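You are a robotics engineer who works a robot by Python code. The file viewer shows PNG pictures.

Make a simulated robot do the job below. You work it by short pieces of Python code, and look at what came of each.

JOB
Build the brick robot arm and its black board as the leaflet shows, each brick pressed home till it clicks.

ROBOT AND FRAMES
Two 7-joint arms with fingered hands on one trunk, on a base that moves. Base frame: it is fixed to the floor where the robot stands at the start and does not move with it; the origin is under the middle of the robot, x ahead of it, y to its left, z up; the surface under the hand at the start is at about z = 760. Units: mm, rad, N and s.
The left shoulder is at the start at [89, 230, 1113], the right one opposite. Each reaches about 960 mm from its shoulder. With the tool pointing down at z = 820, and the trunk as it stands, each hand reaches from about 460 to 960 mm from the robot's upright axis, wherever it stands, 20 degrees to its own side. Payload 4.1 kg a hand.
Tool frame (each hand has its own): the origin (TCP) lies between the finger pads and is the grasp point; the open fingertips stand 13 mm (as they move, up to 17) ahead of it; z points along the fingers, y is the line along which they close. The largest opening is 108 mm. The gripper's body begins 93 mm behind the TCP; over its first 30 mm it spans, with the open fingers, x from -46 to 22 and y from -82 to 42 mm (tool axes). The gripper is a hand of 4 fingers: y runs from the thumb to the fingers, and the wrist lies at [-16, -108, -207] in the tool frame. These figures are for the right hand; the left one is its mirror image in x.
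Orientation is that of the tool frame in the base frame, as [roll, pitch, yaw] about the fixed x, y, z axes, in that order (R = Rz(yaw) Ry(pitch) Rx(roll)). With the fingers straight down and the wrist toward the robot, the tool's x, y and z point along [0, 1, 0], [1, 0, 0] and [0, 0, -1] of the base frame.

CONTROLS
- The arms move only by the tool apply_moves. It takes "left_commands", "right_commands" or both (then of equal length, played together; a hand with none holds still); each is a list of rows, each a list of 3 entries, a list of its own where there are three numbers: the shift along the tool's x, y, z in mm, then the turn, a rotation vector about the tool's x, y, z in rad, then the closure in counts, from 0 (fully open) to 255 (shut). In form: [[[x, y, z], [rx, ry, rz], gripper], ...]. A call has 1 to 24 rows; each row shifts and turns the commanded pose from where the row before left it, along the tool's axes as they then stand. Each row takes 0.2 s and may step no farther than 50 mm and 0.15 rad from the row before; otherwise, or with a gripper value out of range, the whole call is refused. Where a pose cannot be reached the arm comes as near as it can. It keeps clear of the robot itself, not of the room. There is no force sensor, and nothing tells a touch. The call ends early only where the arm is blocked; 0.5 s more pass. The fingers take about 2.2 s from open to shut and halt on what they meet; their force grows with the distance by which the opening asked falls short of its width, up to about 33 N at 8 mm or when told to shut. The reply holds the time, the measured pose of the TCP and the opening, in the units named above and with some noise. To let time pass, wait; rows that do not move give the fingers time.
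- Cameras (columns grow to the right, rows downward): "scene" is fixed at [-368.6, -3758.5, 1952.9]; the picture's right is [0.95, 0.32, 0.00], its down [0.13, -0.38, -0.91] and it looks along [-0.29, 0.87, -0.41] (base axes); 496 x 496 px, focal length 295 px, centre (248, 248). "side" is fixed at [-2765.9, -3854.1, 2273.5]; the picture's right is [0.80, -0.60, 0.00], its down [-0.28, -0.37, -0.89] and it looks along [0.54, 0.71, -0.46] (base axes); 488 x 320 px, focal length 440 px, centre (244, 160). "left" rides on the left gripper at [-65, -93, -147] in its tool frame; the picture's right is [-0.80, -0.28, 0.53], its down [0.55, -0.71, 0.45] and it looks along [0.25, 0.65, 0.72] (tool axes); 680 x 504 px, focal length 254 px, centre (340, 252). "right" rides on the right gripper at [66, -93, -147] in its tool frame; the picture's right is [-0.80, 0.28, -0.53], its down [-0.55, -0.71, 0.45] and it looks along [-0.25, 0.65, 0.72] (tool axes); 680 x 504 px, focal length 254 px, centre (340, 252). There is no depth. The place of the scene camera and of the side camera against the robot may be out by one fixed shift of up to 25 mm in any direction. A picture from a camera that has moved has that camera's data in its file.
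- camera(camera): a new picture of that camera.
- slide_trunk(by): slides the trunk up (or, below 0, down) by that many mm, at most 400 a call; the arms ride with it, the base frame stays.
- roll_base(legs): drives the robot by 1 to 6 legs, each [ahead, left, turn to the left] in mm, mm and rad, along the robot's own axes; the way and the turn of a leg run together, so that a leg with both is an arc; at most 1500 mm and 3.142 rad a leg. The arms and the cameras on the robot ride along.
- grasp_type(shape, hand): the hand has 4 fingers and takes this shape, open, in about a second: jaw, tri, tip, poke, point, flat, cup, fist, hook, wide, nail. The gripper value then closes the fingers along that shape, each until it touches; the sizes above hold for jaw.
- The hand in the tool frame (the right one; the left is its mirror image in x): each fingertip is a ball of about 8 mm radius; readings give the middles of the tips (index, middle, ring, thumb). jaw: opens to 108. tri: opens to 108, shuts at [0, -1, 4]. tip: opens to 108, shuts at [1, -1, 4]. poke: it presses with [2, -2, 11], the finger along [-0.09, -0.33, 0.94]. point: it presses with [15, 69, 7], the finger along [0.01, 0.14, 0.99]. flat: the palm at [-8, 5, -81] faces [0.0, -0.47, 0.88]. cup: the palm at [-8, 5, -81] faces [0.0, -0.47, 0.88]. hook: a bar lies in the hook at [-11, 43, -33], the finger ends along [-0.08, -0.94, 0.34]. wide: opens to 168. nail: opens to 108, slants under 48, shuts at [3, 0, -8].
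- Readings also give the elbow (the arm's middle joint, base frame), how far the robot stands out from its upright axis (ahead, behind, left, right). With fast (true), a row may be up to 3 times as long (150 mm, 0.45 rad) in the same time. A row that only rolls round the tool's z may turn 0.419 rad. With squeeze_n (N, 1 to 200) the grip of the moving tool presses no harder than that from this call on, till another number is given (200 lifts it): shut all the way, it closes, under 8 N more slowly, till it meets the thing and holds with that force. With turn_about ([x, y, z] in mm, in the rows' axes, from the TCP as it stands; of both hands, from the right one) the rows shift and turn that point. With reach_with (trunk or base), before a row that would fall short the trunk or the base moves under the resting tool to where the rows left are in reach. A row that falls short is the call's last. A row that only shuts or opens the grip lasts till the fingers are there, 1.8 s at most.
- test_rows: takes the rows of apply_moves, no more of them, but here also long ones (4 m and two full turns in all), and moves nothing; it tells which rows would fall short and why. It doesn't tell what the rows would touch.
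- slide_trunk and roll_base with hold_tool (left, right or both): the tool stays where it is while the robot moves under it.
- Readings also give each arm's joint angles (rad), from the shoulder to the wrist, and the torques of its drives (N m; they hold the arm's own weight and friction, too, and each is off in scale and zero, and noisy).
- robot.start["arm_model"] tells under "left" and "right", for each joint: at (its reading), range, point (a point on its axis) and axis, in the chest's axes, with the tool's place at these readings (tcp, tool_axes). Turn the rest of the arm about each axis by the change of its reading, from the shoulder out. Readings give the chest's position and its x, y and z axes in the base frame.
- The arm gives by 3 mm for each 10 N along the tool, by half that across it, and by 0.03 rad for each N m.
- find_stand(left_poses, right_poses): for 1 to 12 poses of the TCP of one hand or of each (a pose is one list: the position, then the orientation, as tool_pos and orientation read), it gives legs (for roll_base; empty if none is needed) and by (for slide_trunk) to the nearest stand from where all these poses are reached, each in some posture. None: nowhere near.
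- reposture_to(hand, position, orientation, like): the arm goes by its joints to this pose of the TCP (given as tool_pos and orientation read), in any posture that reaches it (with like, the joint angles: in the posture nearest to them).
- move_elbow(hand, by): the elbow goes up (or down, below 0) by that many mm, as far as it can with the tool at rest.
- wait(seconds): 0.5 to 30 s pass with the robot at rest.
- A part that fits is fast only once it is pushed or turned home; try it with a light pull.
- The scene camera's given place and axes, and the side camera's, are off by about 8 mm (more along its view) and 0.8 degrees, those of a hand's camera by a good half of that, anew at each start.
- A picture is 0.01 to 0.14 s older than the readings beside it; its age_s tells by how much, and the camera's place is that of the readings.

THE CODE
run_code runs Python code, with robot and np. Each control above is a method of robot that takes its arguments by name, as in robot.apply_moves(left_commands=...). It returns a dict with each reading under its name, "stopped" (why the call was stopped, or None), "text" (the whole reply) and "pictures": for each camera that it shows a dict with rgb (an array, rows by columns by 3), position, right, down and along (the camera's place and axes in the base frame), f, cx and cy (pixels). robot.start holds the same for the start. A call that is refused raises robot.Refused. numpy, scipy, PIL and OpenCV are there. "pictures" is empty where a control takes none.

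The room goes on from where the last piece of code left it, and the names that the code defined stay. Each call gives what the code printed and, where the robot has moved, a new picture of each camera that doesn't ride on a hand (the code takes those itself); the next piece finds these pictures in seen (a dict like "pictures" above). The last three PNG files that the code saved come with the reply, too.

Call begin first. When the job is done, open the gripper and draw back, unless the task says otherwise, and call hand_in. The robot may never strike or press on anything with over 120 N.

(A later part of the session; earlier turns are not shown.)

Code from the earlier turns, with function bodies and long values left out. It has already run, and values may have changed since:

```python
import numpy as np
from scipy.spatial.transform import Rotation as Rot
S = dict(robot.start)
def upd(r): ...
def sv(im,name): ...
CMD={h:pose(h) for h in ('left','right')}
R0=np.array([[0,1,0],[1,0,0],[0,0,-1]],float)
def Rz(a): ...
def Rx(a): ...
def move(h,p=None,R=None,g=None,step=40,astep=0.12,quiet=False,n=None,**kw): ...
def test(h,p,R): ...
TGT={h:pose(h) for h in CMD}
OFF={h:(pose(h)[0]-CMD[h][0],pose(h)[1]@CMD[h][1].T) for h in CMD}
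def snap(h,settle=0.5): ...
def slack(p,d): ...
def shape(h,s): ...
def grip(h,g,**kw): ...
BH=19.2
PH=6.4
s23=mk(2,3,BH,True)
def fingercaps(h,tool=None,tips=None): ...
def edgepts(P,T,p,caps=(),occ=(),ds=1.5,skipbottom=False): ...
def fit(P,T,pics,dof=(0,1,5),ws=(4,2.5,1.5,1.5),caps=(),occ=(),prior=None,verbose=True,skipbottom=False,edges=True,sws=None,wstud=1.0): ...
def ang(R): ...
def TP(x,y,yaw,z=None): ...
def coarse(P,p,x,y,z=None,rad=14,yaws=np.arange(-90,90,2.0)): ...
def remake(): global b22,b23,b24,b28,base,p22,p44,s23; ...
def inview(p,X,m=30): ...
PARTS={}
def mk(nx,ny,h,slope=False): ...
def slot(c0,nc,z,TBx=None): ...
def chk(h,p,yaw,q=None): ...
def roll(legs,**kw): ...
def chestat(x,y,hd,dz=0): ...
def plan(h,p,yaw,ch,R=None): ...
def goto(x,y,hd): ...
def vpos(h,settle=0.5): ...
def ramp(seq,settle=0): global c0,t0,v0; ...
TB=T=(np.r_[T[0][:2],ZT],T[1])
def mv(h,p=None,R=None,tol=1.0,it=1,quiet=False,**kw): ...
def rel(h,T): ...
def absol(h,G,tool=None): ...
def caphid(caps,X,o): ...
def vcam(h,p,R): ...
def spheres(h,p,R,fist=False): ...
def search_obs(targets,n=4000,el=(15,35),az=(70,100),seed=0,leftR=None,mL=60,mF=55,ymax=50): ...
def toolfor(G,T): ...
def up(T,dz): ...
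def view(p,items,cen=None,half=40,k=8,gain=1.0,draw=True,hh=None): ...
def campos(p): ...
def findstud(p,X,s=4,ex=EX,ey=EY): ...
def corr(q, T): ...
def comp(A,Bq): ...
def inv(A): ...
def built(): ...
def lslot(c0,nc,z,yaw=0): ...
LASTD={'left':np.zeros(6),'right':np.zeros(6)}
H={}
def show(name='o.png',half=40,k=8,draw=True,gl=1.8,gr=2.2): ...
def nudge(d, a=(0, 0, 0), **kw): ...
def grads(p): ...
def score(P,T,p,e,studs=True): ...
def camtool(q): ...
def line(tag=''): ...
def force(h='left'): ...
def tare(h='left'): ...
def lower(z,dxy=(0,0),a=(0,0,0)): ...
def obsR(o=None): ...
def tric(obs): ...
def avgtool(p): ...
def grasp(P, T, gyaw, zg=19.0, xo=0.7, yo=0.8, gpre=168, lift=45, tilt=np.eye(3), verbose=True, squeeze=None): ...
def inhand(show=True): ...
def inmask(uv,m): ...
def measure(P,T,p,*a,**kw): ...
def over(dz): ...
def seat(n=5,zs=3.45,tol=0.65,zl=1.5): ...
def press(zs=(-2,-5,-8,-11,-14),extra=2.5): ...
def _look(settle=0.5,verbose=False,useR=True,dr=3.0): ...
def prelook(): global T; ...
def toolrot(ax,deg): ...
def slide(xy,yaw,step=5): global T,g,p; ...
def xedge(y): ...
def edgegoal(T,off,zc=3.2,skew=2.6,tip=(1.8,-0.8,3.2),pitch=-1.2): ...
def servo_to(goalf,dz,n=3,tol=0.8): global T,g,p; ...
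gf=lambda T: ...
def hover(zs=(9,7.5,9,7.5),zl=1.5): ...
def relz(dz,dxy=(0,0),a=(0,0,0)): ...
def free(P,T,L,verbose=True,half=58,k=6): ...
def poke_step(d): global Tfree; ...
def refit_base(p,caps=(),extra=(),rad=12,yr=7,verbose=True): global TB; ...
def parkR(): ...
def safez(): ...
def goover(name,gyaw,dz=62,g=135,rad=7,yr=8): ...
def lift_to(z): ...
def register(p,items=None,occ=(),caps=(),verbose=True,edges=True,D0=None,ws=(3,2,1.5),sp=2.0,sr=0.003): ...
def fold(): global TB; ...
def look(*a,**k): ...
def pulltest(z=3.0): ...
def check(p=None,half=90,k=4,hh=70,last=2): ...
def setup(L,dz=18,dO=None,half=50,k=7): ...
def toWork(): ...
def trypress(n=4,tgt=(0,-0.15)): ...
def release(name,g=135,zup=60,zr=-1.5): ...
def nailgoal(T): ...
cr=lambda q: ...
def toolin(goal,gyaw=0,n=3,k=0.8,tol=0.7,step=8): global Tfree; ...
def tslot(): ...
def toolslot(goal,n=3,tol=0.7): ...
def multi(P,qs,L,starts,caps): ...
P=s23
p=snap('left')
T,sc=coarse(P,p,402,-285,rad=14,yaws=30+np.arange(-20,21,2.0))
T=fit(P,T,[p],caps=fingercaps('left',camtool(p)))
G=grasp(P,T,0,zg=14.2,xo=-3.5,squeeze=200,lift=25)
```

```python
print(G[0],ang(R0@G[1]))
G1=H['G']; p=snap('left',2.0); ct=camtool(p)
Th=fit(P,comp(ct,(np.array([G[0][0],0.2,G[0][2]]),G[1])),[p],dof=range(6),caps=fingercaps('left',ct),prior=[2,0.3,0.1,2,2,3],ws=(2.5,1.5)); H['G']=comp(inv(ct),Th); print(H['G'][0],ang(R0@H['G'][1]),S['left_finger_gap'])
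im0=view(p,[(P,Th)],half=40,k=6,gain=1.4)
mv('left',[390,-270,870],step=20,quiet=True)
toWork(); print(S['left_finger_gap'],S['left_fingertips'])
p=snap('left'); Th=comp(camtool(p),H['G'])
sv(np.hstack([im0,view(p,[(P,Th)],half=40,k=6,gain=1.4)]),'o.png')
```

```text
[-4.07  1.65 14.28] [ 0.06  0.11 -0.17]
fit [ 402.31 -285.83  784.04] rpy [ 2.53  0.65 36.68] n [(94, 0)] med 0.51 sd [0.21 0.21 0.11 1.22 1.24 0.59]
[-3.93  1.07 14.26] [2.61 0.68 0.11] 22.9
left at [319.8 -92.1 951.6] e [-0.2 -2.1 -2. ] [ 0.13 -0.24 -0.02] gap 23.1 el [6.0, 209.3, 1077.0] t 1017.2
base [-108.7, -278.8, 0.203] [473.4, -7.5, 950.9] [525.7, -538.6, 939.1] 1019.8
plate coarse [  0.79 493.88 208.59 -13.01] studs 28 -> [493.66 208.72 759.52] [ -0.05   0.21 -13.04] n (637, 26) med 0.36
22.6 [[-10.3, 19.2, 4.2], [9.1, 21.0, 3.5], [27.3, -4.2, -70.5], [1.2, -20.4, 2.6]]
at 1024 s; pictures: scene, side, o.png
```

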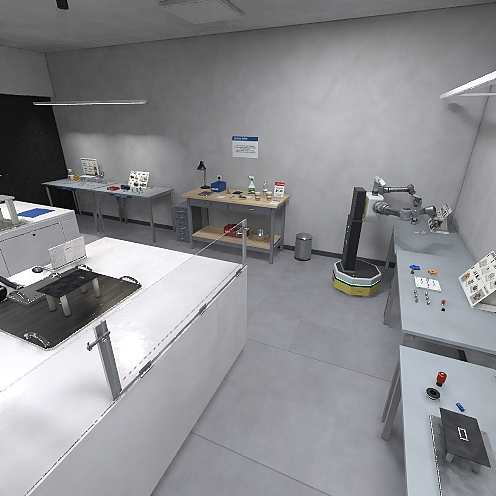

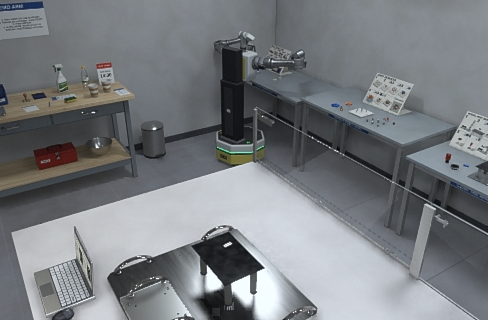

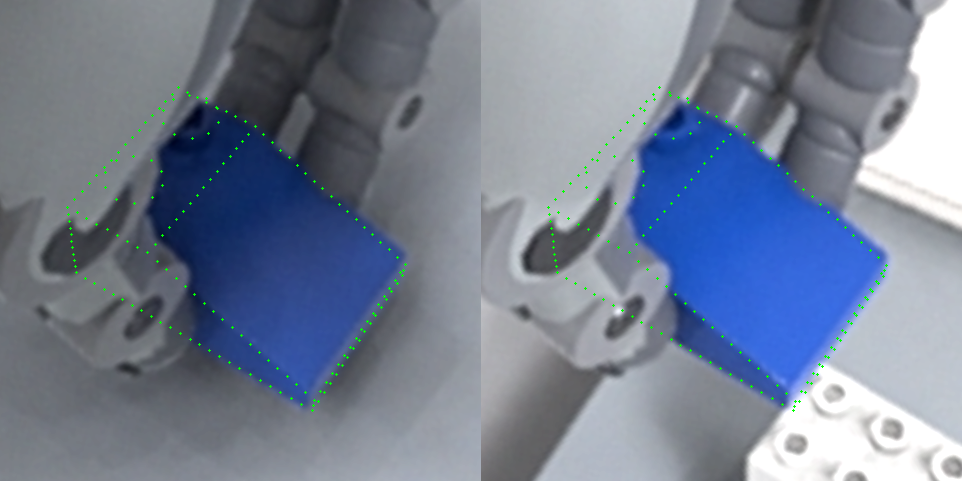

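```python
L=lslot(6,3,2*PH+5*BH,0); LASTD['left']=np.zeros(6)
setup(L,dz=20,dO=[-22,-8,L[0][2]-22],half=55,k=6)
print(S['left_elbow'],S['left_fingertips'])
```

```text
right at [540.4  -8.5 912.2] e [ 0.4 -0.5 -2.6] [-0.14  0.11  0.18] gap 0.4 el [389.2, -433.0, 999.2] t 1029.5
left at [485.6 175.8 898.9] e [ 1.13  1.31 -3.75] [-0.21 -0.05 -0.01] gap 22.9 el [53.2, 330.8, 1070.0] t 1030.3
reg right [-3.4  -0.9  -1.81] [ 0.17 -0.34  0.13] n (505, 15) med 0.34
reg left [-1.53 -2.39 -0.87] [ 0.35 -0.33  0.22] n (592, 15) med 0.33
fit [483.86 168.73 884.65] rpy [ -0.25   0.02 -13.64] n [(92, 0)] med 0.57 sd [0.28 0.17 0.3  1.   0.81 0.51]
reg right [-3.47 -0.9  -1.91] [ 0.17 -0.34  0.12] n (492, 15) med 0.32
depth 0.0 [0.64 0.66 0.67 0.69 0.7  0.74 0.8  0.85 0.9  0.94 0.98 1.   1.01 1.   0.96 0.91 0.85 0.79 0.73 0.69 0.65 0.63 0.62 0.61 0.61]
fit [483.96 168.92 884.09] rpy [  1.27  -0.2  -13.33] n [(84, 0), (85, 0)] med 0.53 sd [0.17 0.13 0.19 0.46 0.56 0.4 ]
 e [-0.52 -0.94 15.47] ang [ 1.62 -0.14 -0.02] aim None G [-3.88  0.39 14.73] sc 0.97 gap 22.9 t 1032.4
[53.2, 330.8, 1070.0] [[-9.7, 19.3, 3.9], [9.3, 19.8, 3.9], [27.3, -4.2, -70.5], [1.5, -21.1, 3.1]]
at 1032 s; pictures: scene, side, o.png
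```

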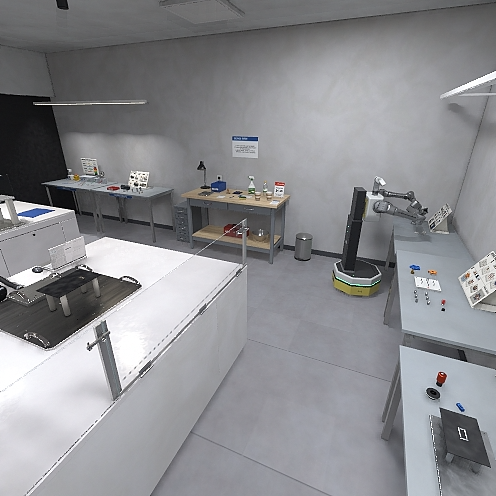

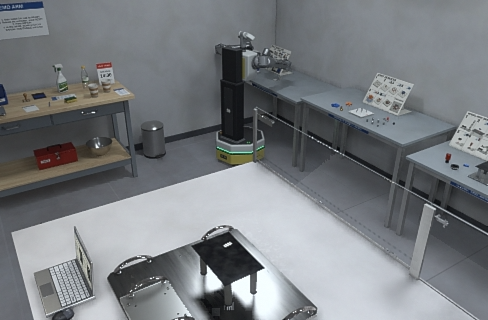

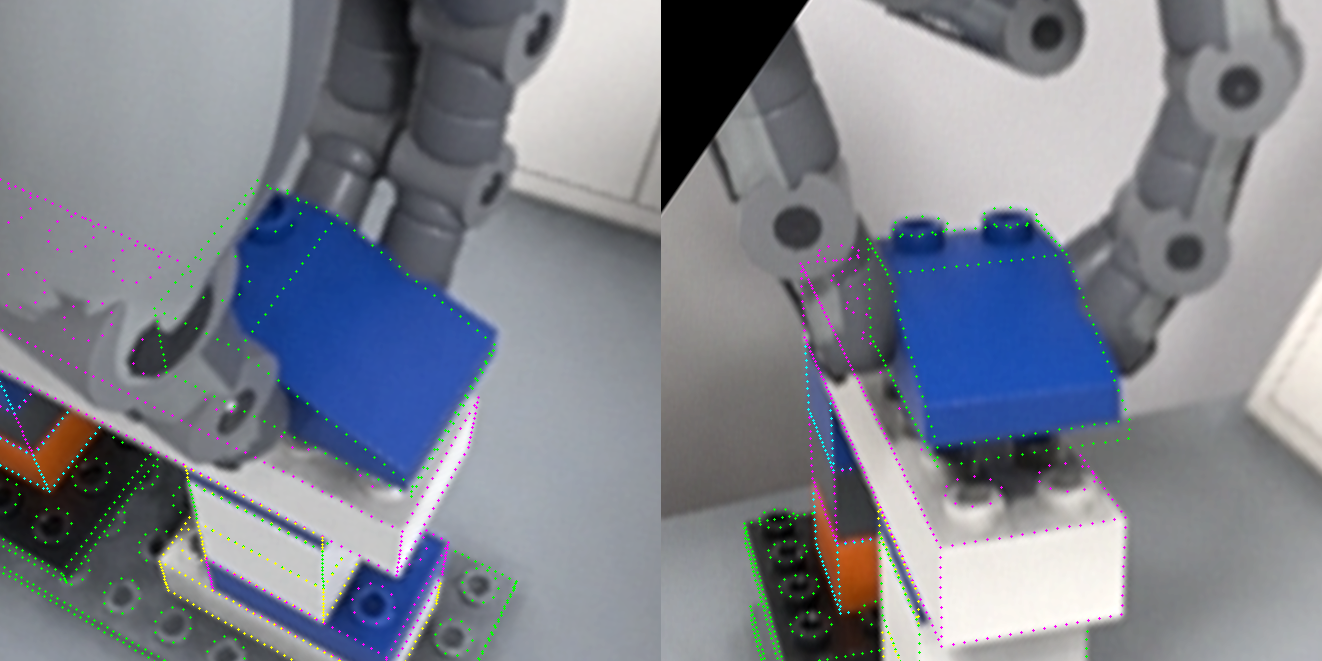

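```python
import copy
def slope_model(lip):
    Q=copy.deepcopy(s23); V=Q['V']; V[(V[:,1]<-20)&(V[:,2]>1),2]=lip
    n=np.array([0,-(19.2-lip),Q['b']+8.0]); n/=np.linalg.norm(n); Q['N'][4]=n; Q['D'][4]=n@[0,8.0,19.2]; return Q
caps=fingercaps('left',H['tool']); best=(-1,)
for lip in (4.5,5.5,6.1,7):
    Q=slope_model(lip)
    for dz,rx in ((1,-3),(1.5,-5),(0.5,-1.5)):
        T0=(H['T'][0]+[0,0,dz],H['T'][1]@Rx(rx))
        T=fit(Q,T0,H['qs'],dof=range(6),caps=caps,prior=[1,1,2,3,3,2],ws=(2.5,1.5,1.25),verbose=False)
        sc=[score(Q,T,q,edgepts(Q,T,q,caps,())) for q in H['qs']]
        print(lip,dz,rx,T[0],ang(T[1]),np.round(sc,2))
        if sum(sc)>best[0]: best=(sum(sc),lip,Q,T)
_,lip,P,T=best; H['P']=P; H['T']=T; H['G']=comp(inv(H['tool']),T); print(lip,H['G'][0],ang(R0@H['G'][1])); show(half=40,k=8,gl=1.3,gr=1.6)
```

```text
4.5 1 -3 [482.32 168.75 886.9 ] [ -0.46  -0.01 -12.81] [1.  0.7]
4.5 1.5 -5 [482.31 168.74 886.91] [ -0.46  -0.04 -12.78] [1.  0.7]
4.5 0.5 -1.5 [482.55 168.58 886.41] [ -1.66  -0.05 -13.4 ] [1.01 0.73]
5.5 1 -3 [482.45 168.99 886.71] [ -1.18   0.01 -13.58] [0.99 0.79]
5.5 1.5 -5 [482.37 168.91 886.82] [ -0.98  -0.13 -13.35] [0.99 0.78]
5.5 0.5 -1.5 [483.17 168.9  885.57] [ -3.72  -0.24 -15.13] [0.98 1.05]
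6.1 1 -3 [482.63 169.11 886.47] [ -1.19  -0.23 -13.81] [0.98 0.8 ]
6.1 1.5 -5 [482.58 169.13 886.57] [ -0.97  -0.26 -13.7 ] [0.98 0.8 ]
6.1 0.5 -1.5 [483.28 168.97 885.41] [ -3.43  -0.54 -15.2 ] [0.98 1.08]
7 1 -3 [482.59 169.29 886.51] [ -0.19  -0.39 -13.8 ] [0.97 0.77]
7 1.5 -5 [482.59 169.29 886.5 ] [ -0.21  -0.37 -13.82] [0.97 0.77]
7 0.5 -1.5 [483.32 169.08 885.24] [ -2.9   -0.62 -15.43] [0.97 1.05]
6.1 [-4.21 -0.22 13.39] [-1.05  0.54 -2.16]
at 1032 s; pictures: o.png
```

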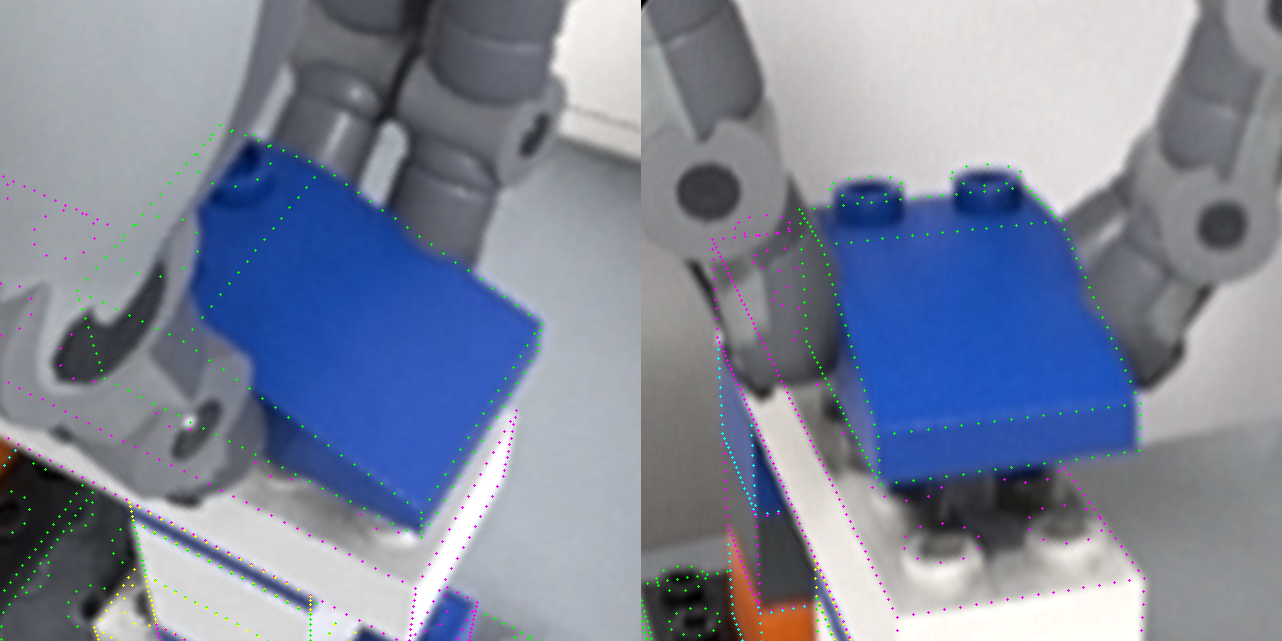

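```python
hover(zs=(11,8,9.5,7.5),zl=2.5); show(half=40,k=8,gl=1.3,gr=1.6)
```

```text
start e [-0.61 -1.13 16.03] ang [-0.31 -2.1  -0.55] aim [-0.61 -1.13 16.03] G [-4.1   0.35 14.19] sc 0.82 gap 22.9 t 1032.9
 e [-0.61 -0.35 11.19] ang [ 0.66 -0.48 -0.02] aim [-0.38 -0.22 11.12] G [-4.06  0.49 14.33] sc 0.81 gap 22.9 t 1034.2
 e [ 1.   -0.9   7.93] ang [ 2.07 -0.79  1.13] aim [ 0.45 -0.4   7.97] G [-4.04  0.79 14.72] sc 0.9 gap 23.4 t 1036.2
 e [-0.1  -0.93 10.16] ang [ 1.17 -0.31  0.98] aim [-0.04 -0.42  9.8 ] G [-3.75  0.73 14.59] sc 0.75 gap 23.3 t 1037.4
 e [ 0.78 -1.65  7.86] ang [ 1.18 -0.95  0.14] aim [ 0.35 -0.74  7.66] G [-3.42  1.09 14.94] sc 0.84 gap 23.3 t 1038.6
 e [ 0.16 -1.42  7.72] ang [1.12 0.12 0.09] aim [0. 0. 6.] G [-3.68  0.93 14.93] sc 0.85 gap 23.2 t 1039.8
 e [0.82 0.6  3.41] ang [ 1.03  0.02 -0.07] aim [-0.07  0.64  2.5 ] G [-3.65  1.08 15.33] sc 0.81 gap 23.2 t 1041.0
     F [ 1.82  0.09 -1.6 ]
at 1041 s; pictures: scene, side, o.png
```

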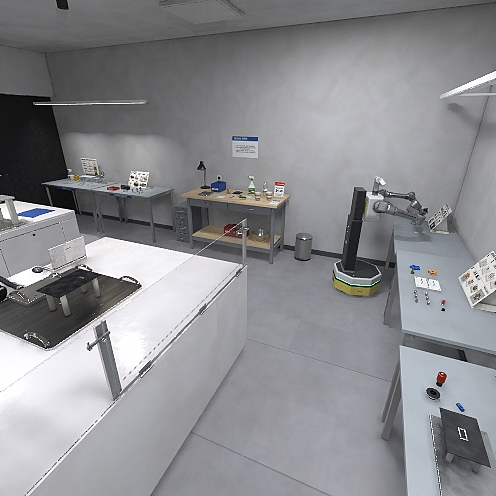

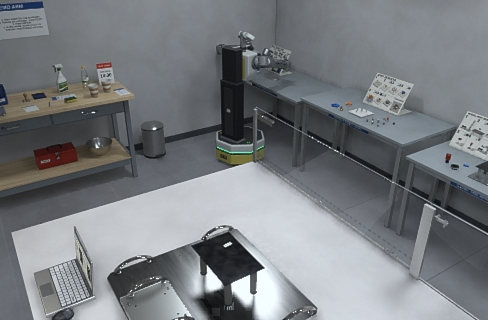

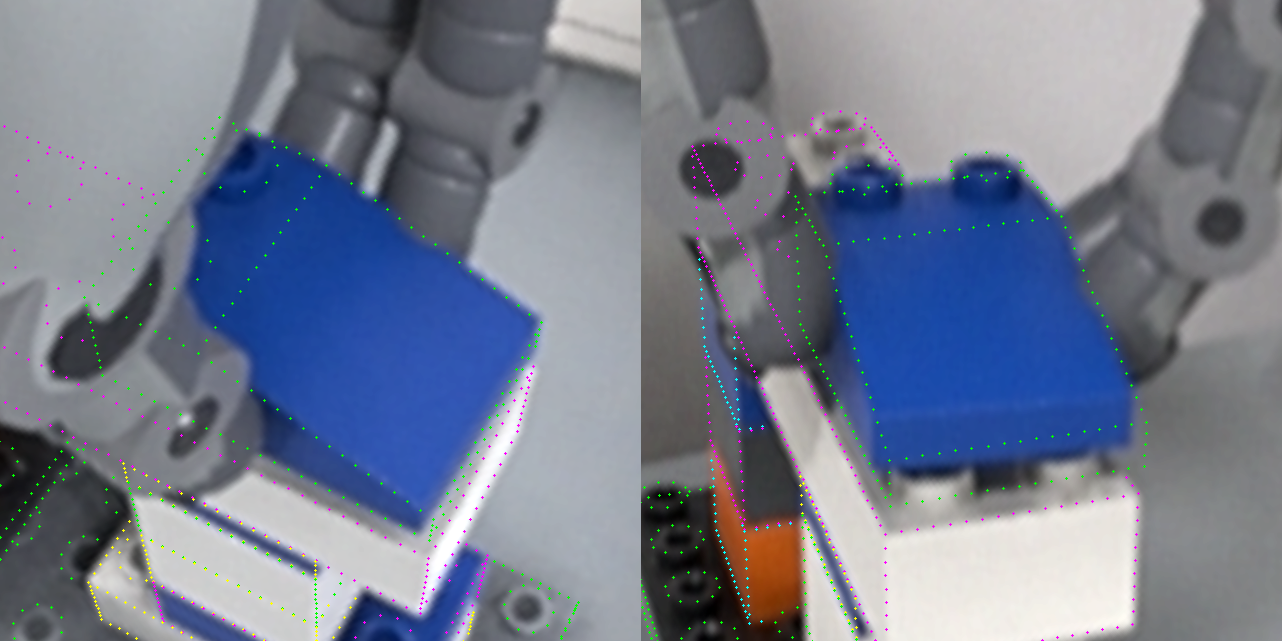

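```python
def fit2(T0,qs,caps,starts,verbose=False):
    P=H['P']; best=(-9,)
    for dz,rx,dyaw in starts:
        Ts=(T0[0]+[0,0,dz],Rz(dyaw)@T0[1]@Rx(rx))
        T=fit(P,Ts,qs,dof=range(6),caps=caps,prior=[1.5,1.5,2,3,2,3],ws=(2,1.5,1.25),verbose=False)
        sc=[score(P,T,q,edgepts(P,T,q,caps,())) for q in qs]
        if verbose: print(dz,rx,dyaw,T[0],ang(T[1]),np.round(sc,2))
        if sum(sc)>best[0]: best=(sum(sc),T,sc)
    return best[1],best[2]
STARTS=[(0,0,0),(1,-3,-1),(-1,3,1)]
_look_old=_look
def _look(settle=0.5,verbose=False,starts=None,**k):
    P=H['P']; pL=snap('left',settle); caps=fingercaps('left',camtool(pL)); Th=comp(camtool(slack(pL,LASTD['left'])),H['G'])
    qL=register(pL,occ=[(P,Th)],caps=caps,verbose=verbose,D0=LASTD['left']); tool=camtool(qL); T0=comp(tool,H['G']); caps=fingercaps('left',tool)
    qR=register(snap('right',0),occ=[(P,T0)],caps=caps,verbose=verbose,D0=LASTD['right']); LASTD['right']=qR['D']; qs=[qL,qR]
    T,sc=fit2(T0,qs,caps,starts or STARTS,verbose); H['sc']=sc[1]
    H['T']=T; H['qs']=qs; H['tool']=tool; H['G']=comp(inv(tool),T)
    Tt=comp(TB,H['L']); H['e']=TB[1].T@(T[0]-Tt[0]); H['ea']=np.degrees(TB[1].T@Rot.from_matrix(T[1]@Tt[1].T).as_rotvec())
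    return H['e'],H['ea']
nudge([0,0,5]); H['aim'][2]+=5
look(verbose=True,starts=[(dz,rx,dy) for dz in(0.5,2) for rx in(-3,-6,-9) for dy in(-1,-3)]); line(); show(half=40,k=8,gl=1.3,gr=1.6)
```

```text
reg left [-3.33 -1.94 -0.97] [ 0.67 -0.43  0.14] n (502, 15) med 0.4
reg right [-4.6   1.25 -1.86] [ 0.17 -0.33 -0.11] n (487, 15) med 0.32
0.5 -3 -1 [485.23 171.21 878.37] [ -0.11   0.28 -13.84] [1.01 0.74]
0.5 -3 -3 [485.24 171.23 878.37] [ -0.15   0.26 -13.85] [1.01 0.74]
0.5 -6 -1 [484.49 171.27 879.45] [ -4.76   2.26 -15.72] [0.99 1.06]
0.5 -6 -3 [484.52 171.27 879.41] [ -4.83   2.24 -15.77] [0.99 1.06]
0.5 -9 -1 [484.52 171.26 879.42] [ -4.87   2.18 -15.76] [0.99 1.06]
0.5 -9 -3 [484.52 171.27 879.4 ] [ -4.84   2.22 -15.78] [0.99 1.06]
2 -3 -1 [484.27 171.35 879.79] [ -4.08   2.38 -15.18] [0.98 0.97]
2 -3 -3 [484.26 171.35 879.81] [ -4.06   2.43 -15.2 ] [0.98 0.96]
2 -6 -1 [484.38 171.31 879.64] [ -4.37   2.32 -15.43] [0.98 1.01]
2 -6 -3 [484.37 171.32 879.65] [ -4.35   2.35 -15.44] [0.98 1.01]
2 -9 -1 [484.5  171.27 879.44] [ -4.79   2.26 -15.73] [0.99 1.06]
2 -9 -3 [484.51 171.27 879.42] [ -4.81   2.26 -15.78] [0.99 1.06]
 e [ 0.26 -0.13 10.8 ] ang [-4.79  2.32 -2.42] aim [-0.07  0.64  7.5 ] G [-4.    0.05 13.61] sc 1.06 gap 23.2 t 1042.2
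at 1042 s; pictures: scene, side, o.png
```

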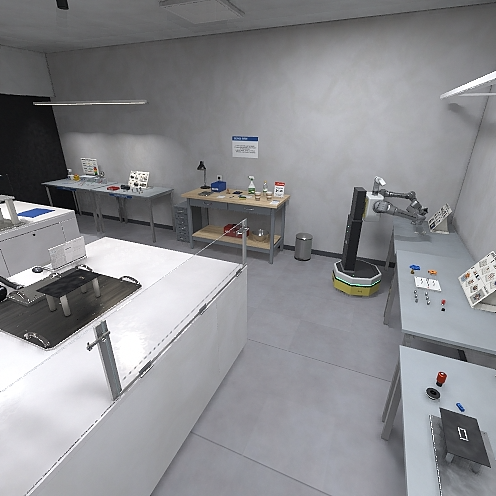

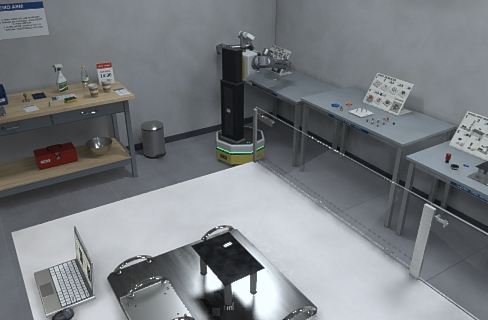

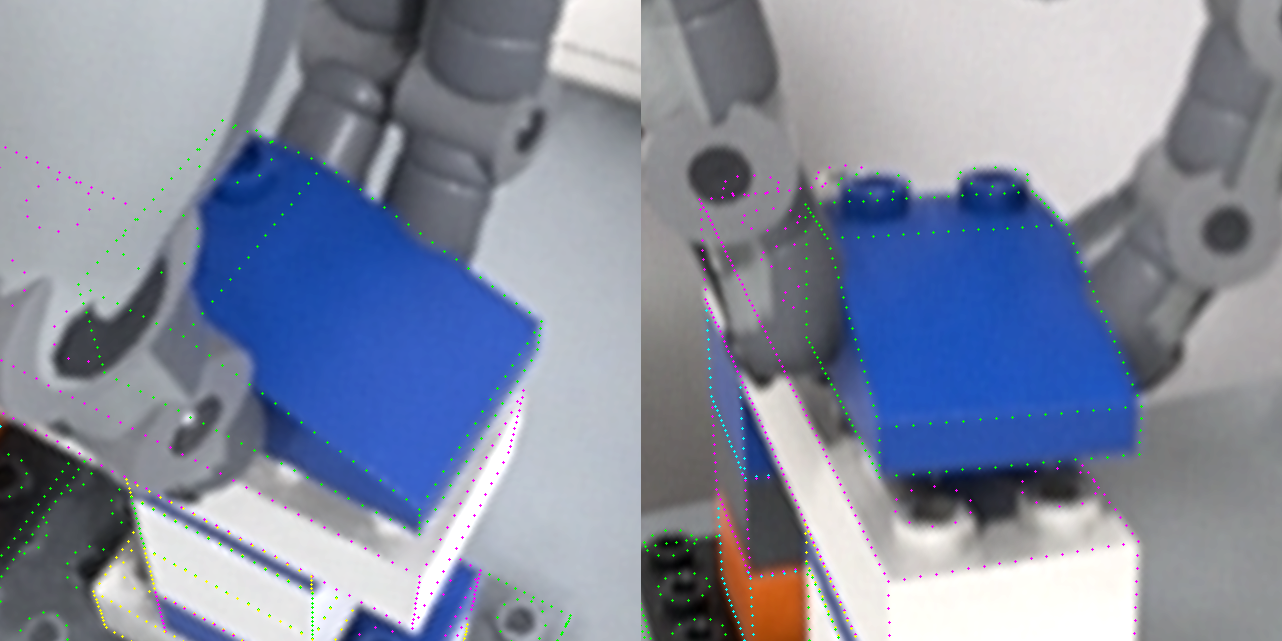

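```python
hover(zs=(10,8,9.5,7.5),zl=2.8); show(half=40,k=8,gl=1.3,gr=1.6)
```

```text
start e [ 0.24 -0.11 10.79] ang [-4.7   2.38 -2.28] aim [ 0.24 -0.11 10.79] G [-3.98  0.02 13.62] sc 1.1 gap 23.2 t 1042.7
 e [-0.02  0.58  8.92] ang [-0.24 -0.15 -0.2 ] aim [-0.01  0.36  9.33] G [-3.92  0.12 13.95] sc 1.16 gap 23.2 t 1043.9
 e [-0.08  0.17  7.96] ang [-0.49 -0.12 -0.15] aim [-0.04  0.08  7.98] G [-3.93  0.13 13.92] sc 1.16 gap 23.2 t 1045.1
 e [-0.68 -0.02  9.26] ang [-0.19  0.2  -0.29] aim [-0.31 -0.01  9.39] G [-3.93  0.18 13.95] sc 1.16 gap 23.2 t 1046.3
 e [-0.32 -0.08  7.54] ang [-0.27  0.27 -0.27] aim [-0.14 -0.04  7.52] G [-3.96  0.1  13.79] sc 1.17 gap 23.2 t 1047.5
 e [-0.98 -1.24  6.48] ang [-0.06  0.27  0.46] aim [0. 0. 6.] G [-4.29 -0.31 13.19] sc 1.16 gap 23.2 t 1048.8
 e [-0.08 -0.61  3.19] ang [-0.11  0.13  0.15] aim [0.44 0.56 2.8 ] G [-3.52 -0.05 13.17] sc 1.2 gap 23.6 t 1050.0
     F [ 0.28 -0.16  1.1 ]
at 1050 s; pictures: scene, side, o.png
```

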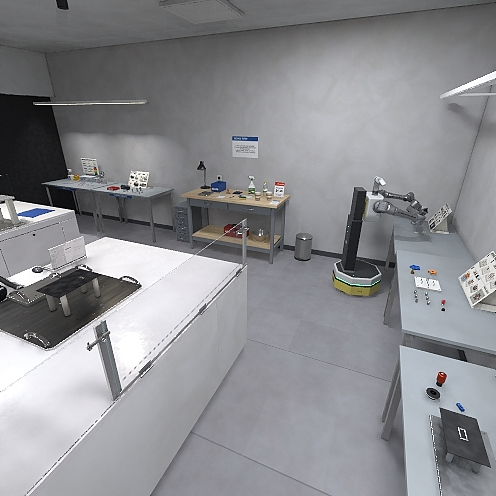

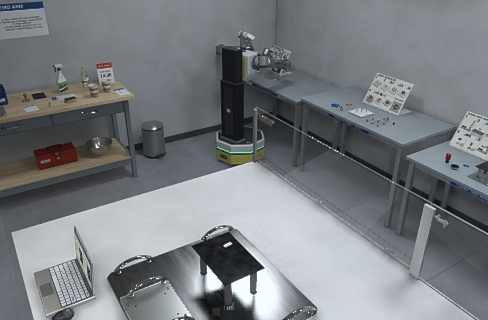

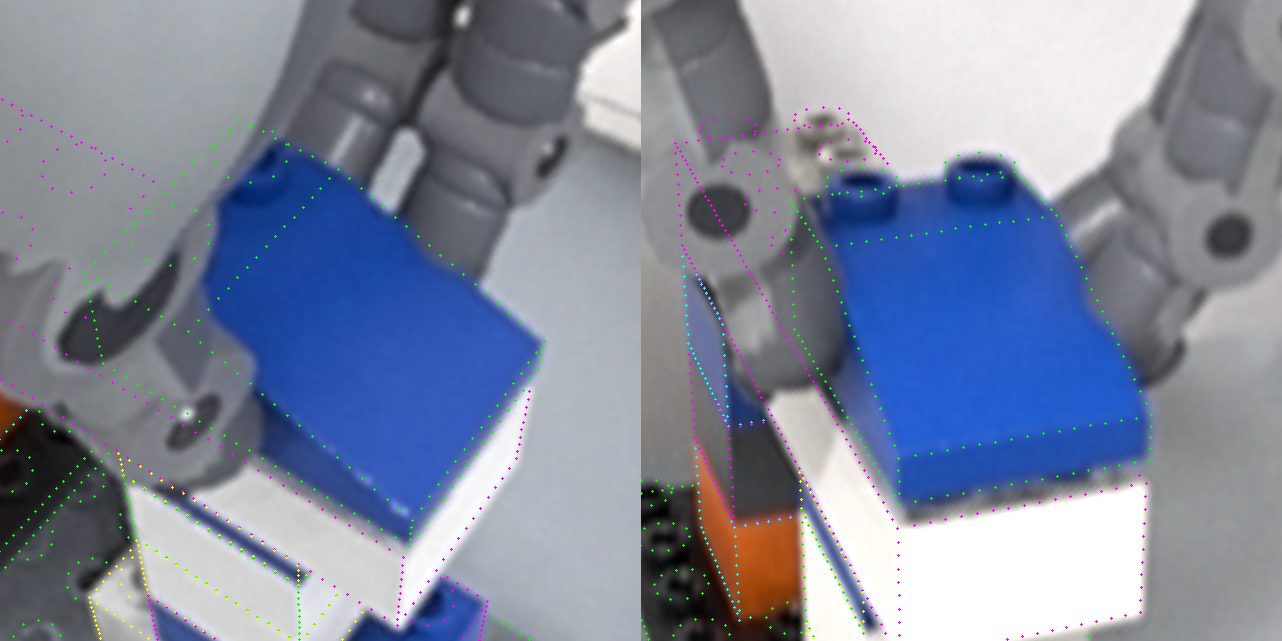

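```python
lower(0.8,(0,0.4)); lower(-2.5)
if H['e'][2]<3.2: print(press(zs=(-5.5,-8.5,-11.5),extra=3))
show(half=40,k=8,gl=1.3,gr=1.6,draw=False)
```

```text
e [ 0.08 -0.11  2.71] ang [-0.74 -0.1   0.05] aim [0.44 0.96 0.8 ] G [-3.72  0.17 13.43] sc 1.21 gap 23.2 t 1051.2
     F [ 0.88 -0.62  3.45]
 e [-0.12 -0.62  2.63] ang [-1.13 -0.11 -0.05] aim [ 0.44  0.96 -2.5 ] G [-3.9  -0.1  12.66] sc 1.17 gap 23.9 t 1052.4
     F [-1.03 -1.44  9.85]
 e [-0.1  -0.59  2.42] ang [-1.3  -0.04 -0.06] aim [ 0.44  0.96 -5.5 ] G [-3.9  -0.16 12.47] sc 1.21 gap 23.9 t 1053.6
     F [ 0.85 -0.38 12.48]
 e [-0.2  -0.63  2.32] ang [-1.05 -0.17  0.15] aim [ 0.44  0.96 -8.5 ] G [-3.9  -0.5  12.08] sc 1.24 gap 23.8 t 1054.8
     F [-1.64  0.13 17.46]
 e [ 0.36 -0.04 -0.86] ang [-1.31 -0.52 -0.14] aim [  0.44   0.96 -11.5 ] G [-3.92 -0.22 12.71] sc 1.22 gap 23.3 t 1056.0
     F [-1.29  0.43 16.88]
 e [ 0.37 -0.01 -1.01] ang [-1.16 -0.56 -0.27] aim [  0.44   0.96 -14.5 ] G [-3.5  -0.06 12.43] sc 1.22 gap 24.2 t 1057.2
     F [-2.63  0.42 22.03]
True
at 1057 s; pictures: scene, side, o.png
```

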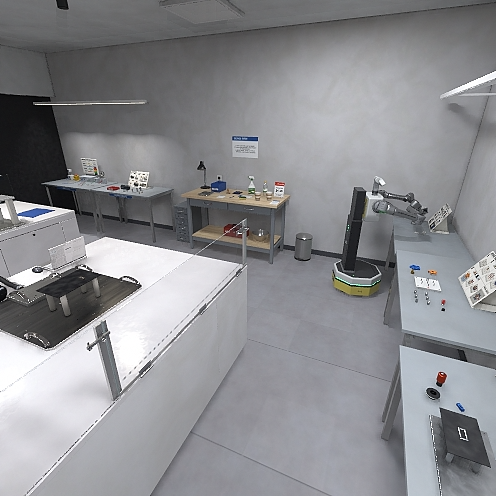

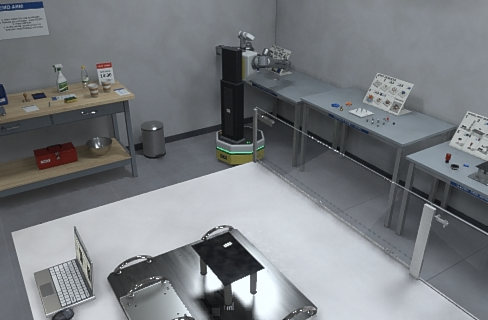

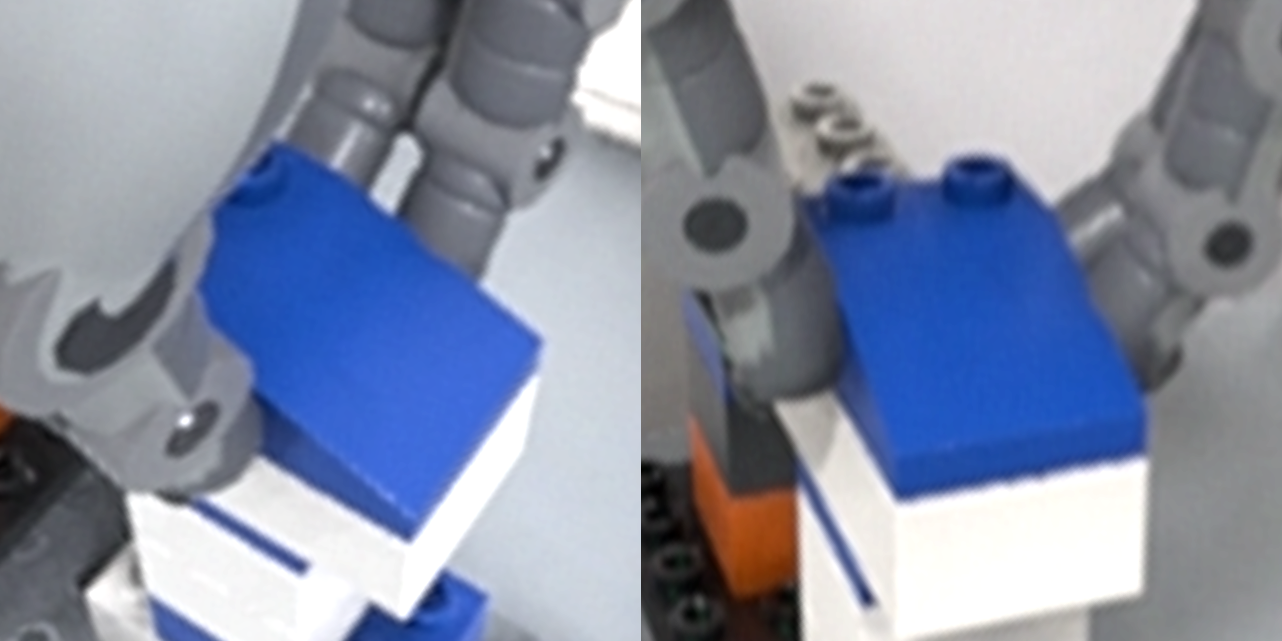

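```python
lower(-8)
p=release('slope',zr=-3.5); check(p,last=3,hh=95)
```

```text
e [ 0.4   0.04 -1.08] ang [-1.2  -0.52 -0.36] aim [ 0.44  0.96 -8.  ] G [-3.42  0.33 13.11] sc 1.23 gap 24.2 t 1058.4
     F [ 3.55  0.04 11.88]
 e [ 0.36  0.07 -1.05] ang [-1.23 -0.59 -0.25] aim [ 0.44  0.96 -3.5 ] G [-3.5   0.34 13.3 ] sc 1.23 gap 24.0 t 1059.7
     F [ 2.1  -0.51  4.49]
plate coarse [  0.76 494.13 210.89 -11.5 ] studs 26 -> [493.58 210.93 760.1 ] [ -0.2    0.2  -11.43] n (703, 24) med 0.41
meds 0.38 0.32
bplate [-0.3  -0.12  0.4 ] [ 0.01  0.19 -0.17]
w28 [ 0.05 -0.04  0.12] [-0.15 -0.03  0.16]
slope [ 0.18  0.08 -0.39] [-0.28 -0.3  -0.22]
at 1064 s; pictures: scene, side, chk.png
```

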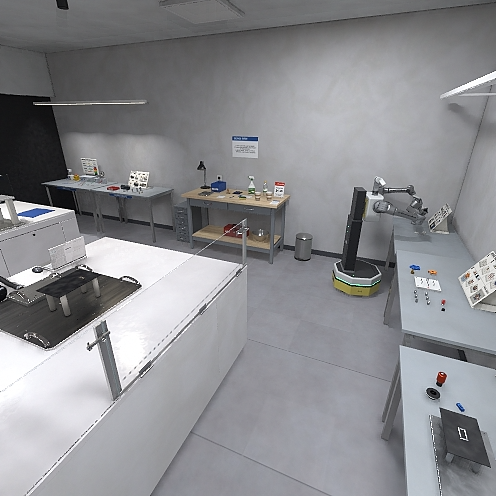

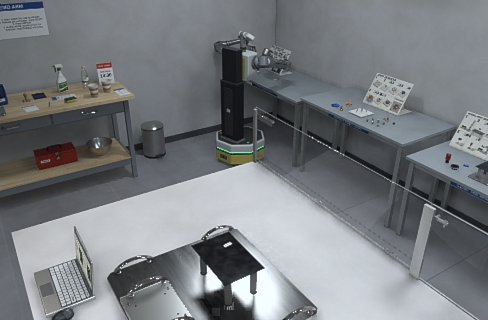

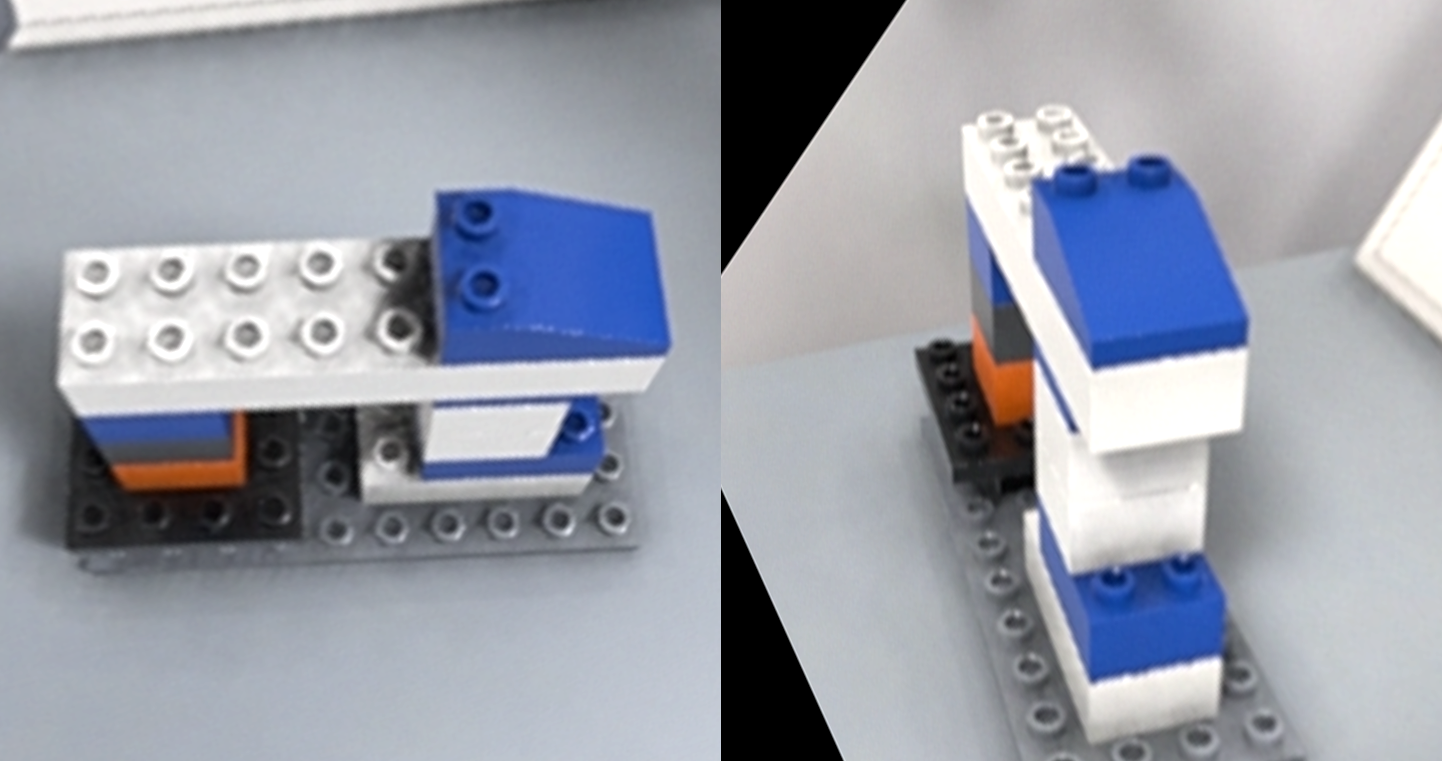

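```python
shape('left','tip'); grip('left',255,squeeze_n=200); upd(robot.wait(seconds=1.0)); print(S['left_fingertips'])
tips=np.array(S['left_fingertips'])[[0,3]].mean(0)
Rg=Rz(ang(TB[1])[2])@R0; ztop=2*PH+5*BH
goal=np.array([-tips[1],48-tips[0],ztop+24])
mv('left',TB[0]+TB[1]@(goal+[0,0,25]),Rg,quiet=True,step=20); mv('left',TB[0]+TB[1]@goal,Rg,step=10)
def where():
    pL=snap('left'); q=register(pL,caps=fingercaps('left',camtool(pL)),verbose=False); return TB[1].T@(camtool(q)[0]-TB[0]),q
for i in range(3):
    w,q=where(); e=w-goal; print(e,q['med'])
    if np.abs(e).max()<0.9: break
    move('left',CMD['left'][0]-TB[1]@e*0.9,quiet=True,step=5)
tare(); pr=snap('right',0)
sv(np.hstack([view(x,built()[::-1],cen=TB[0]+TB[1]@[0,40,ztop],half=55,k=6,gain=1.3,draw=False) for x in(q,pr)]),'o.png')
```

```text
[[-2.1, 2.6, 3.9], [9.5, -4.0, -60.1], [27.4, -6.9, -68.1], [-2.2, -6.3, 2.2]]
left at [504.4 259.8 893.6] e [-0.93  0.09  1.  ] [ 0.27 -0.09 -0.07] gap 0.0 el [54.9, 334.5, 1066.6] t 1072.9
[-1.53 -1.8   0.5 ] 0.40181824308491
[ 0.39  0.15 -0.36] 0.36885776466186215
at 1075 s; pictures: scene, side, o.png
```

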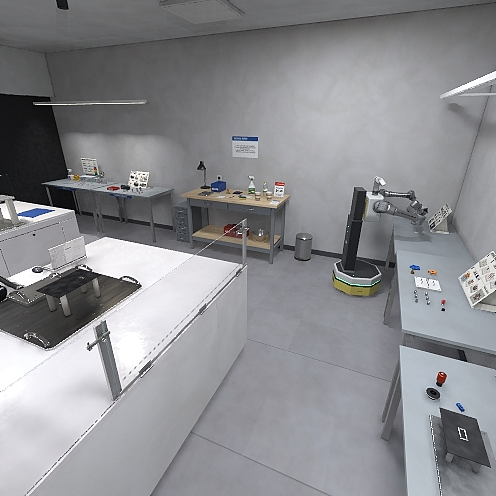

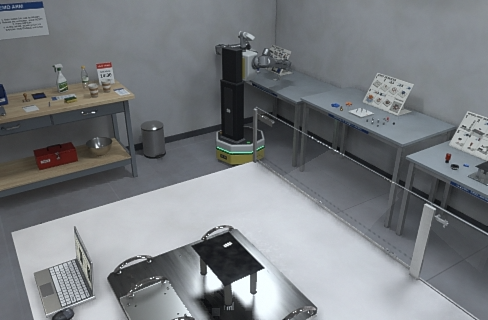

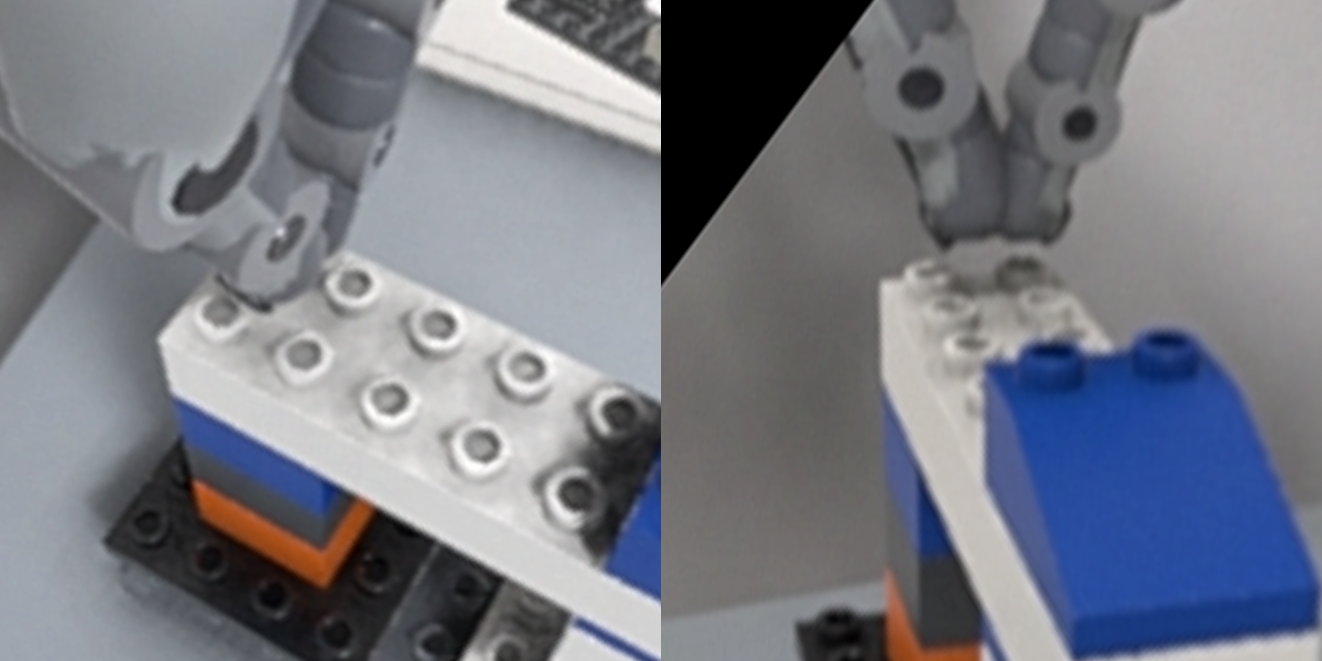

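```python
move('left',CMD['left'][0]+[0,0,-6],quiet=True,step=3)
for i in range(7):
    move('left',CMD['left'][0]+[0,0,-3],quiet=True,step=3); w,q=where(); F=force()
    print(w-[0,0,ztop],F,np.array(S['left_fingertips'])[[0,3]].ravel(),round(q['med'],2))
    if F[2]>19 or np.linalg.norm((w-goal)[:2])>4: break
move('left',CMD['left'][0]+[0,0,60],quiet=True,step=6); TGT['left']=(CMD['left'][0]+OFF['left'][0],OFF['left'][1]@CMD['left'][1])
mv('left',[TB[0][0]-10,285,safez()],quiet=True)
shape('left','jaw')
p=snap('left'); refit_base(p,caps=fingercaps('left'),rad=7,yr=5); check(p,last=12,hh=95)
```

```text
[ 3.09 50.18 16.29] [0.1  0.78 3.64] [-2.1  2.6  3.9 -1.2 -6.2  3. ] 0.38
[ 3.27 50.08 16.21] [0.62 0.91 8.44] [-2.1  2.6  3.9 -0.8 -6.1  2.9] 0.37
[ 3.71 49.53 15.87] [ 0.28  1.08 11.62] [-2.1  2.6  3.9 -0.8 -6.1  2.9] 0.36
[ 3.84 49.38 15.73] [ 2.12  1.91 16.79] [-2.1  2.6  3.9 -0.8 -6.1  2.9] 0.36
[ 4.09 49.39 15.76] [ 0.96  2.23 20.56] [-2.1  2.6  3.9 -0.8 -6.1  2.9] 0.39
plate coarse [  0.76 494.08 211.43 -11.93] studs 26 -> [493.83 211.73 759.92] [  0.05   0.36 -11.41] n (708, 23) med 0.41
meds 0.37 0.36
dark1 [ 0.13 -0.03 -0.  ] [0.04 0.09 0.17]
white24 [-0.22 -0.2   1.08] [0.03 0.59 0.04]
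blue23 [-0.06 -0.52 -0.81] [-2.34  0.84 -0.59]
black [ 0.44 -0.3   1.21] [-0.46 -2.62 -0.34]
orange [-0.59  0.35  0.2 ] [ 0.06  2.99 -0.51]
white2 [-0.02 -0.2  -0.25] [-0.98 -0.93  0.93]
dark2 [ 0.09  0.64 -0.27] [-0.01  0.38 -0.22]
white1 [-0.26 -0.03  1.48] [0.32 0.3  0.01]
blue22 [ 0.25  0.54 -0.39] [ 0.15 -0.13  0.15]
bplate [-0.25  0.04  0.24] [-0.02  0.22 -0.12]
w28 [ 0.04 -0.07  0.14] [-0.12  0.    0.17]
slope [ 0.16  0.02 -0.37] [-0.3  -0.22 -0.23]
at 1086 s; pictures: scene, side, chk.png
```

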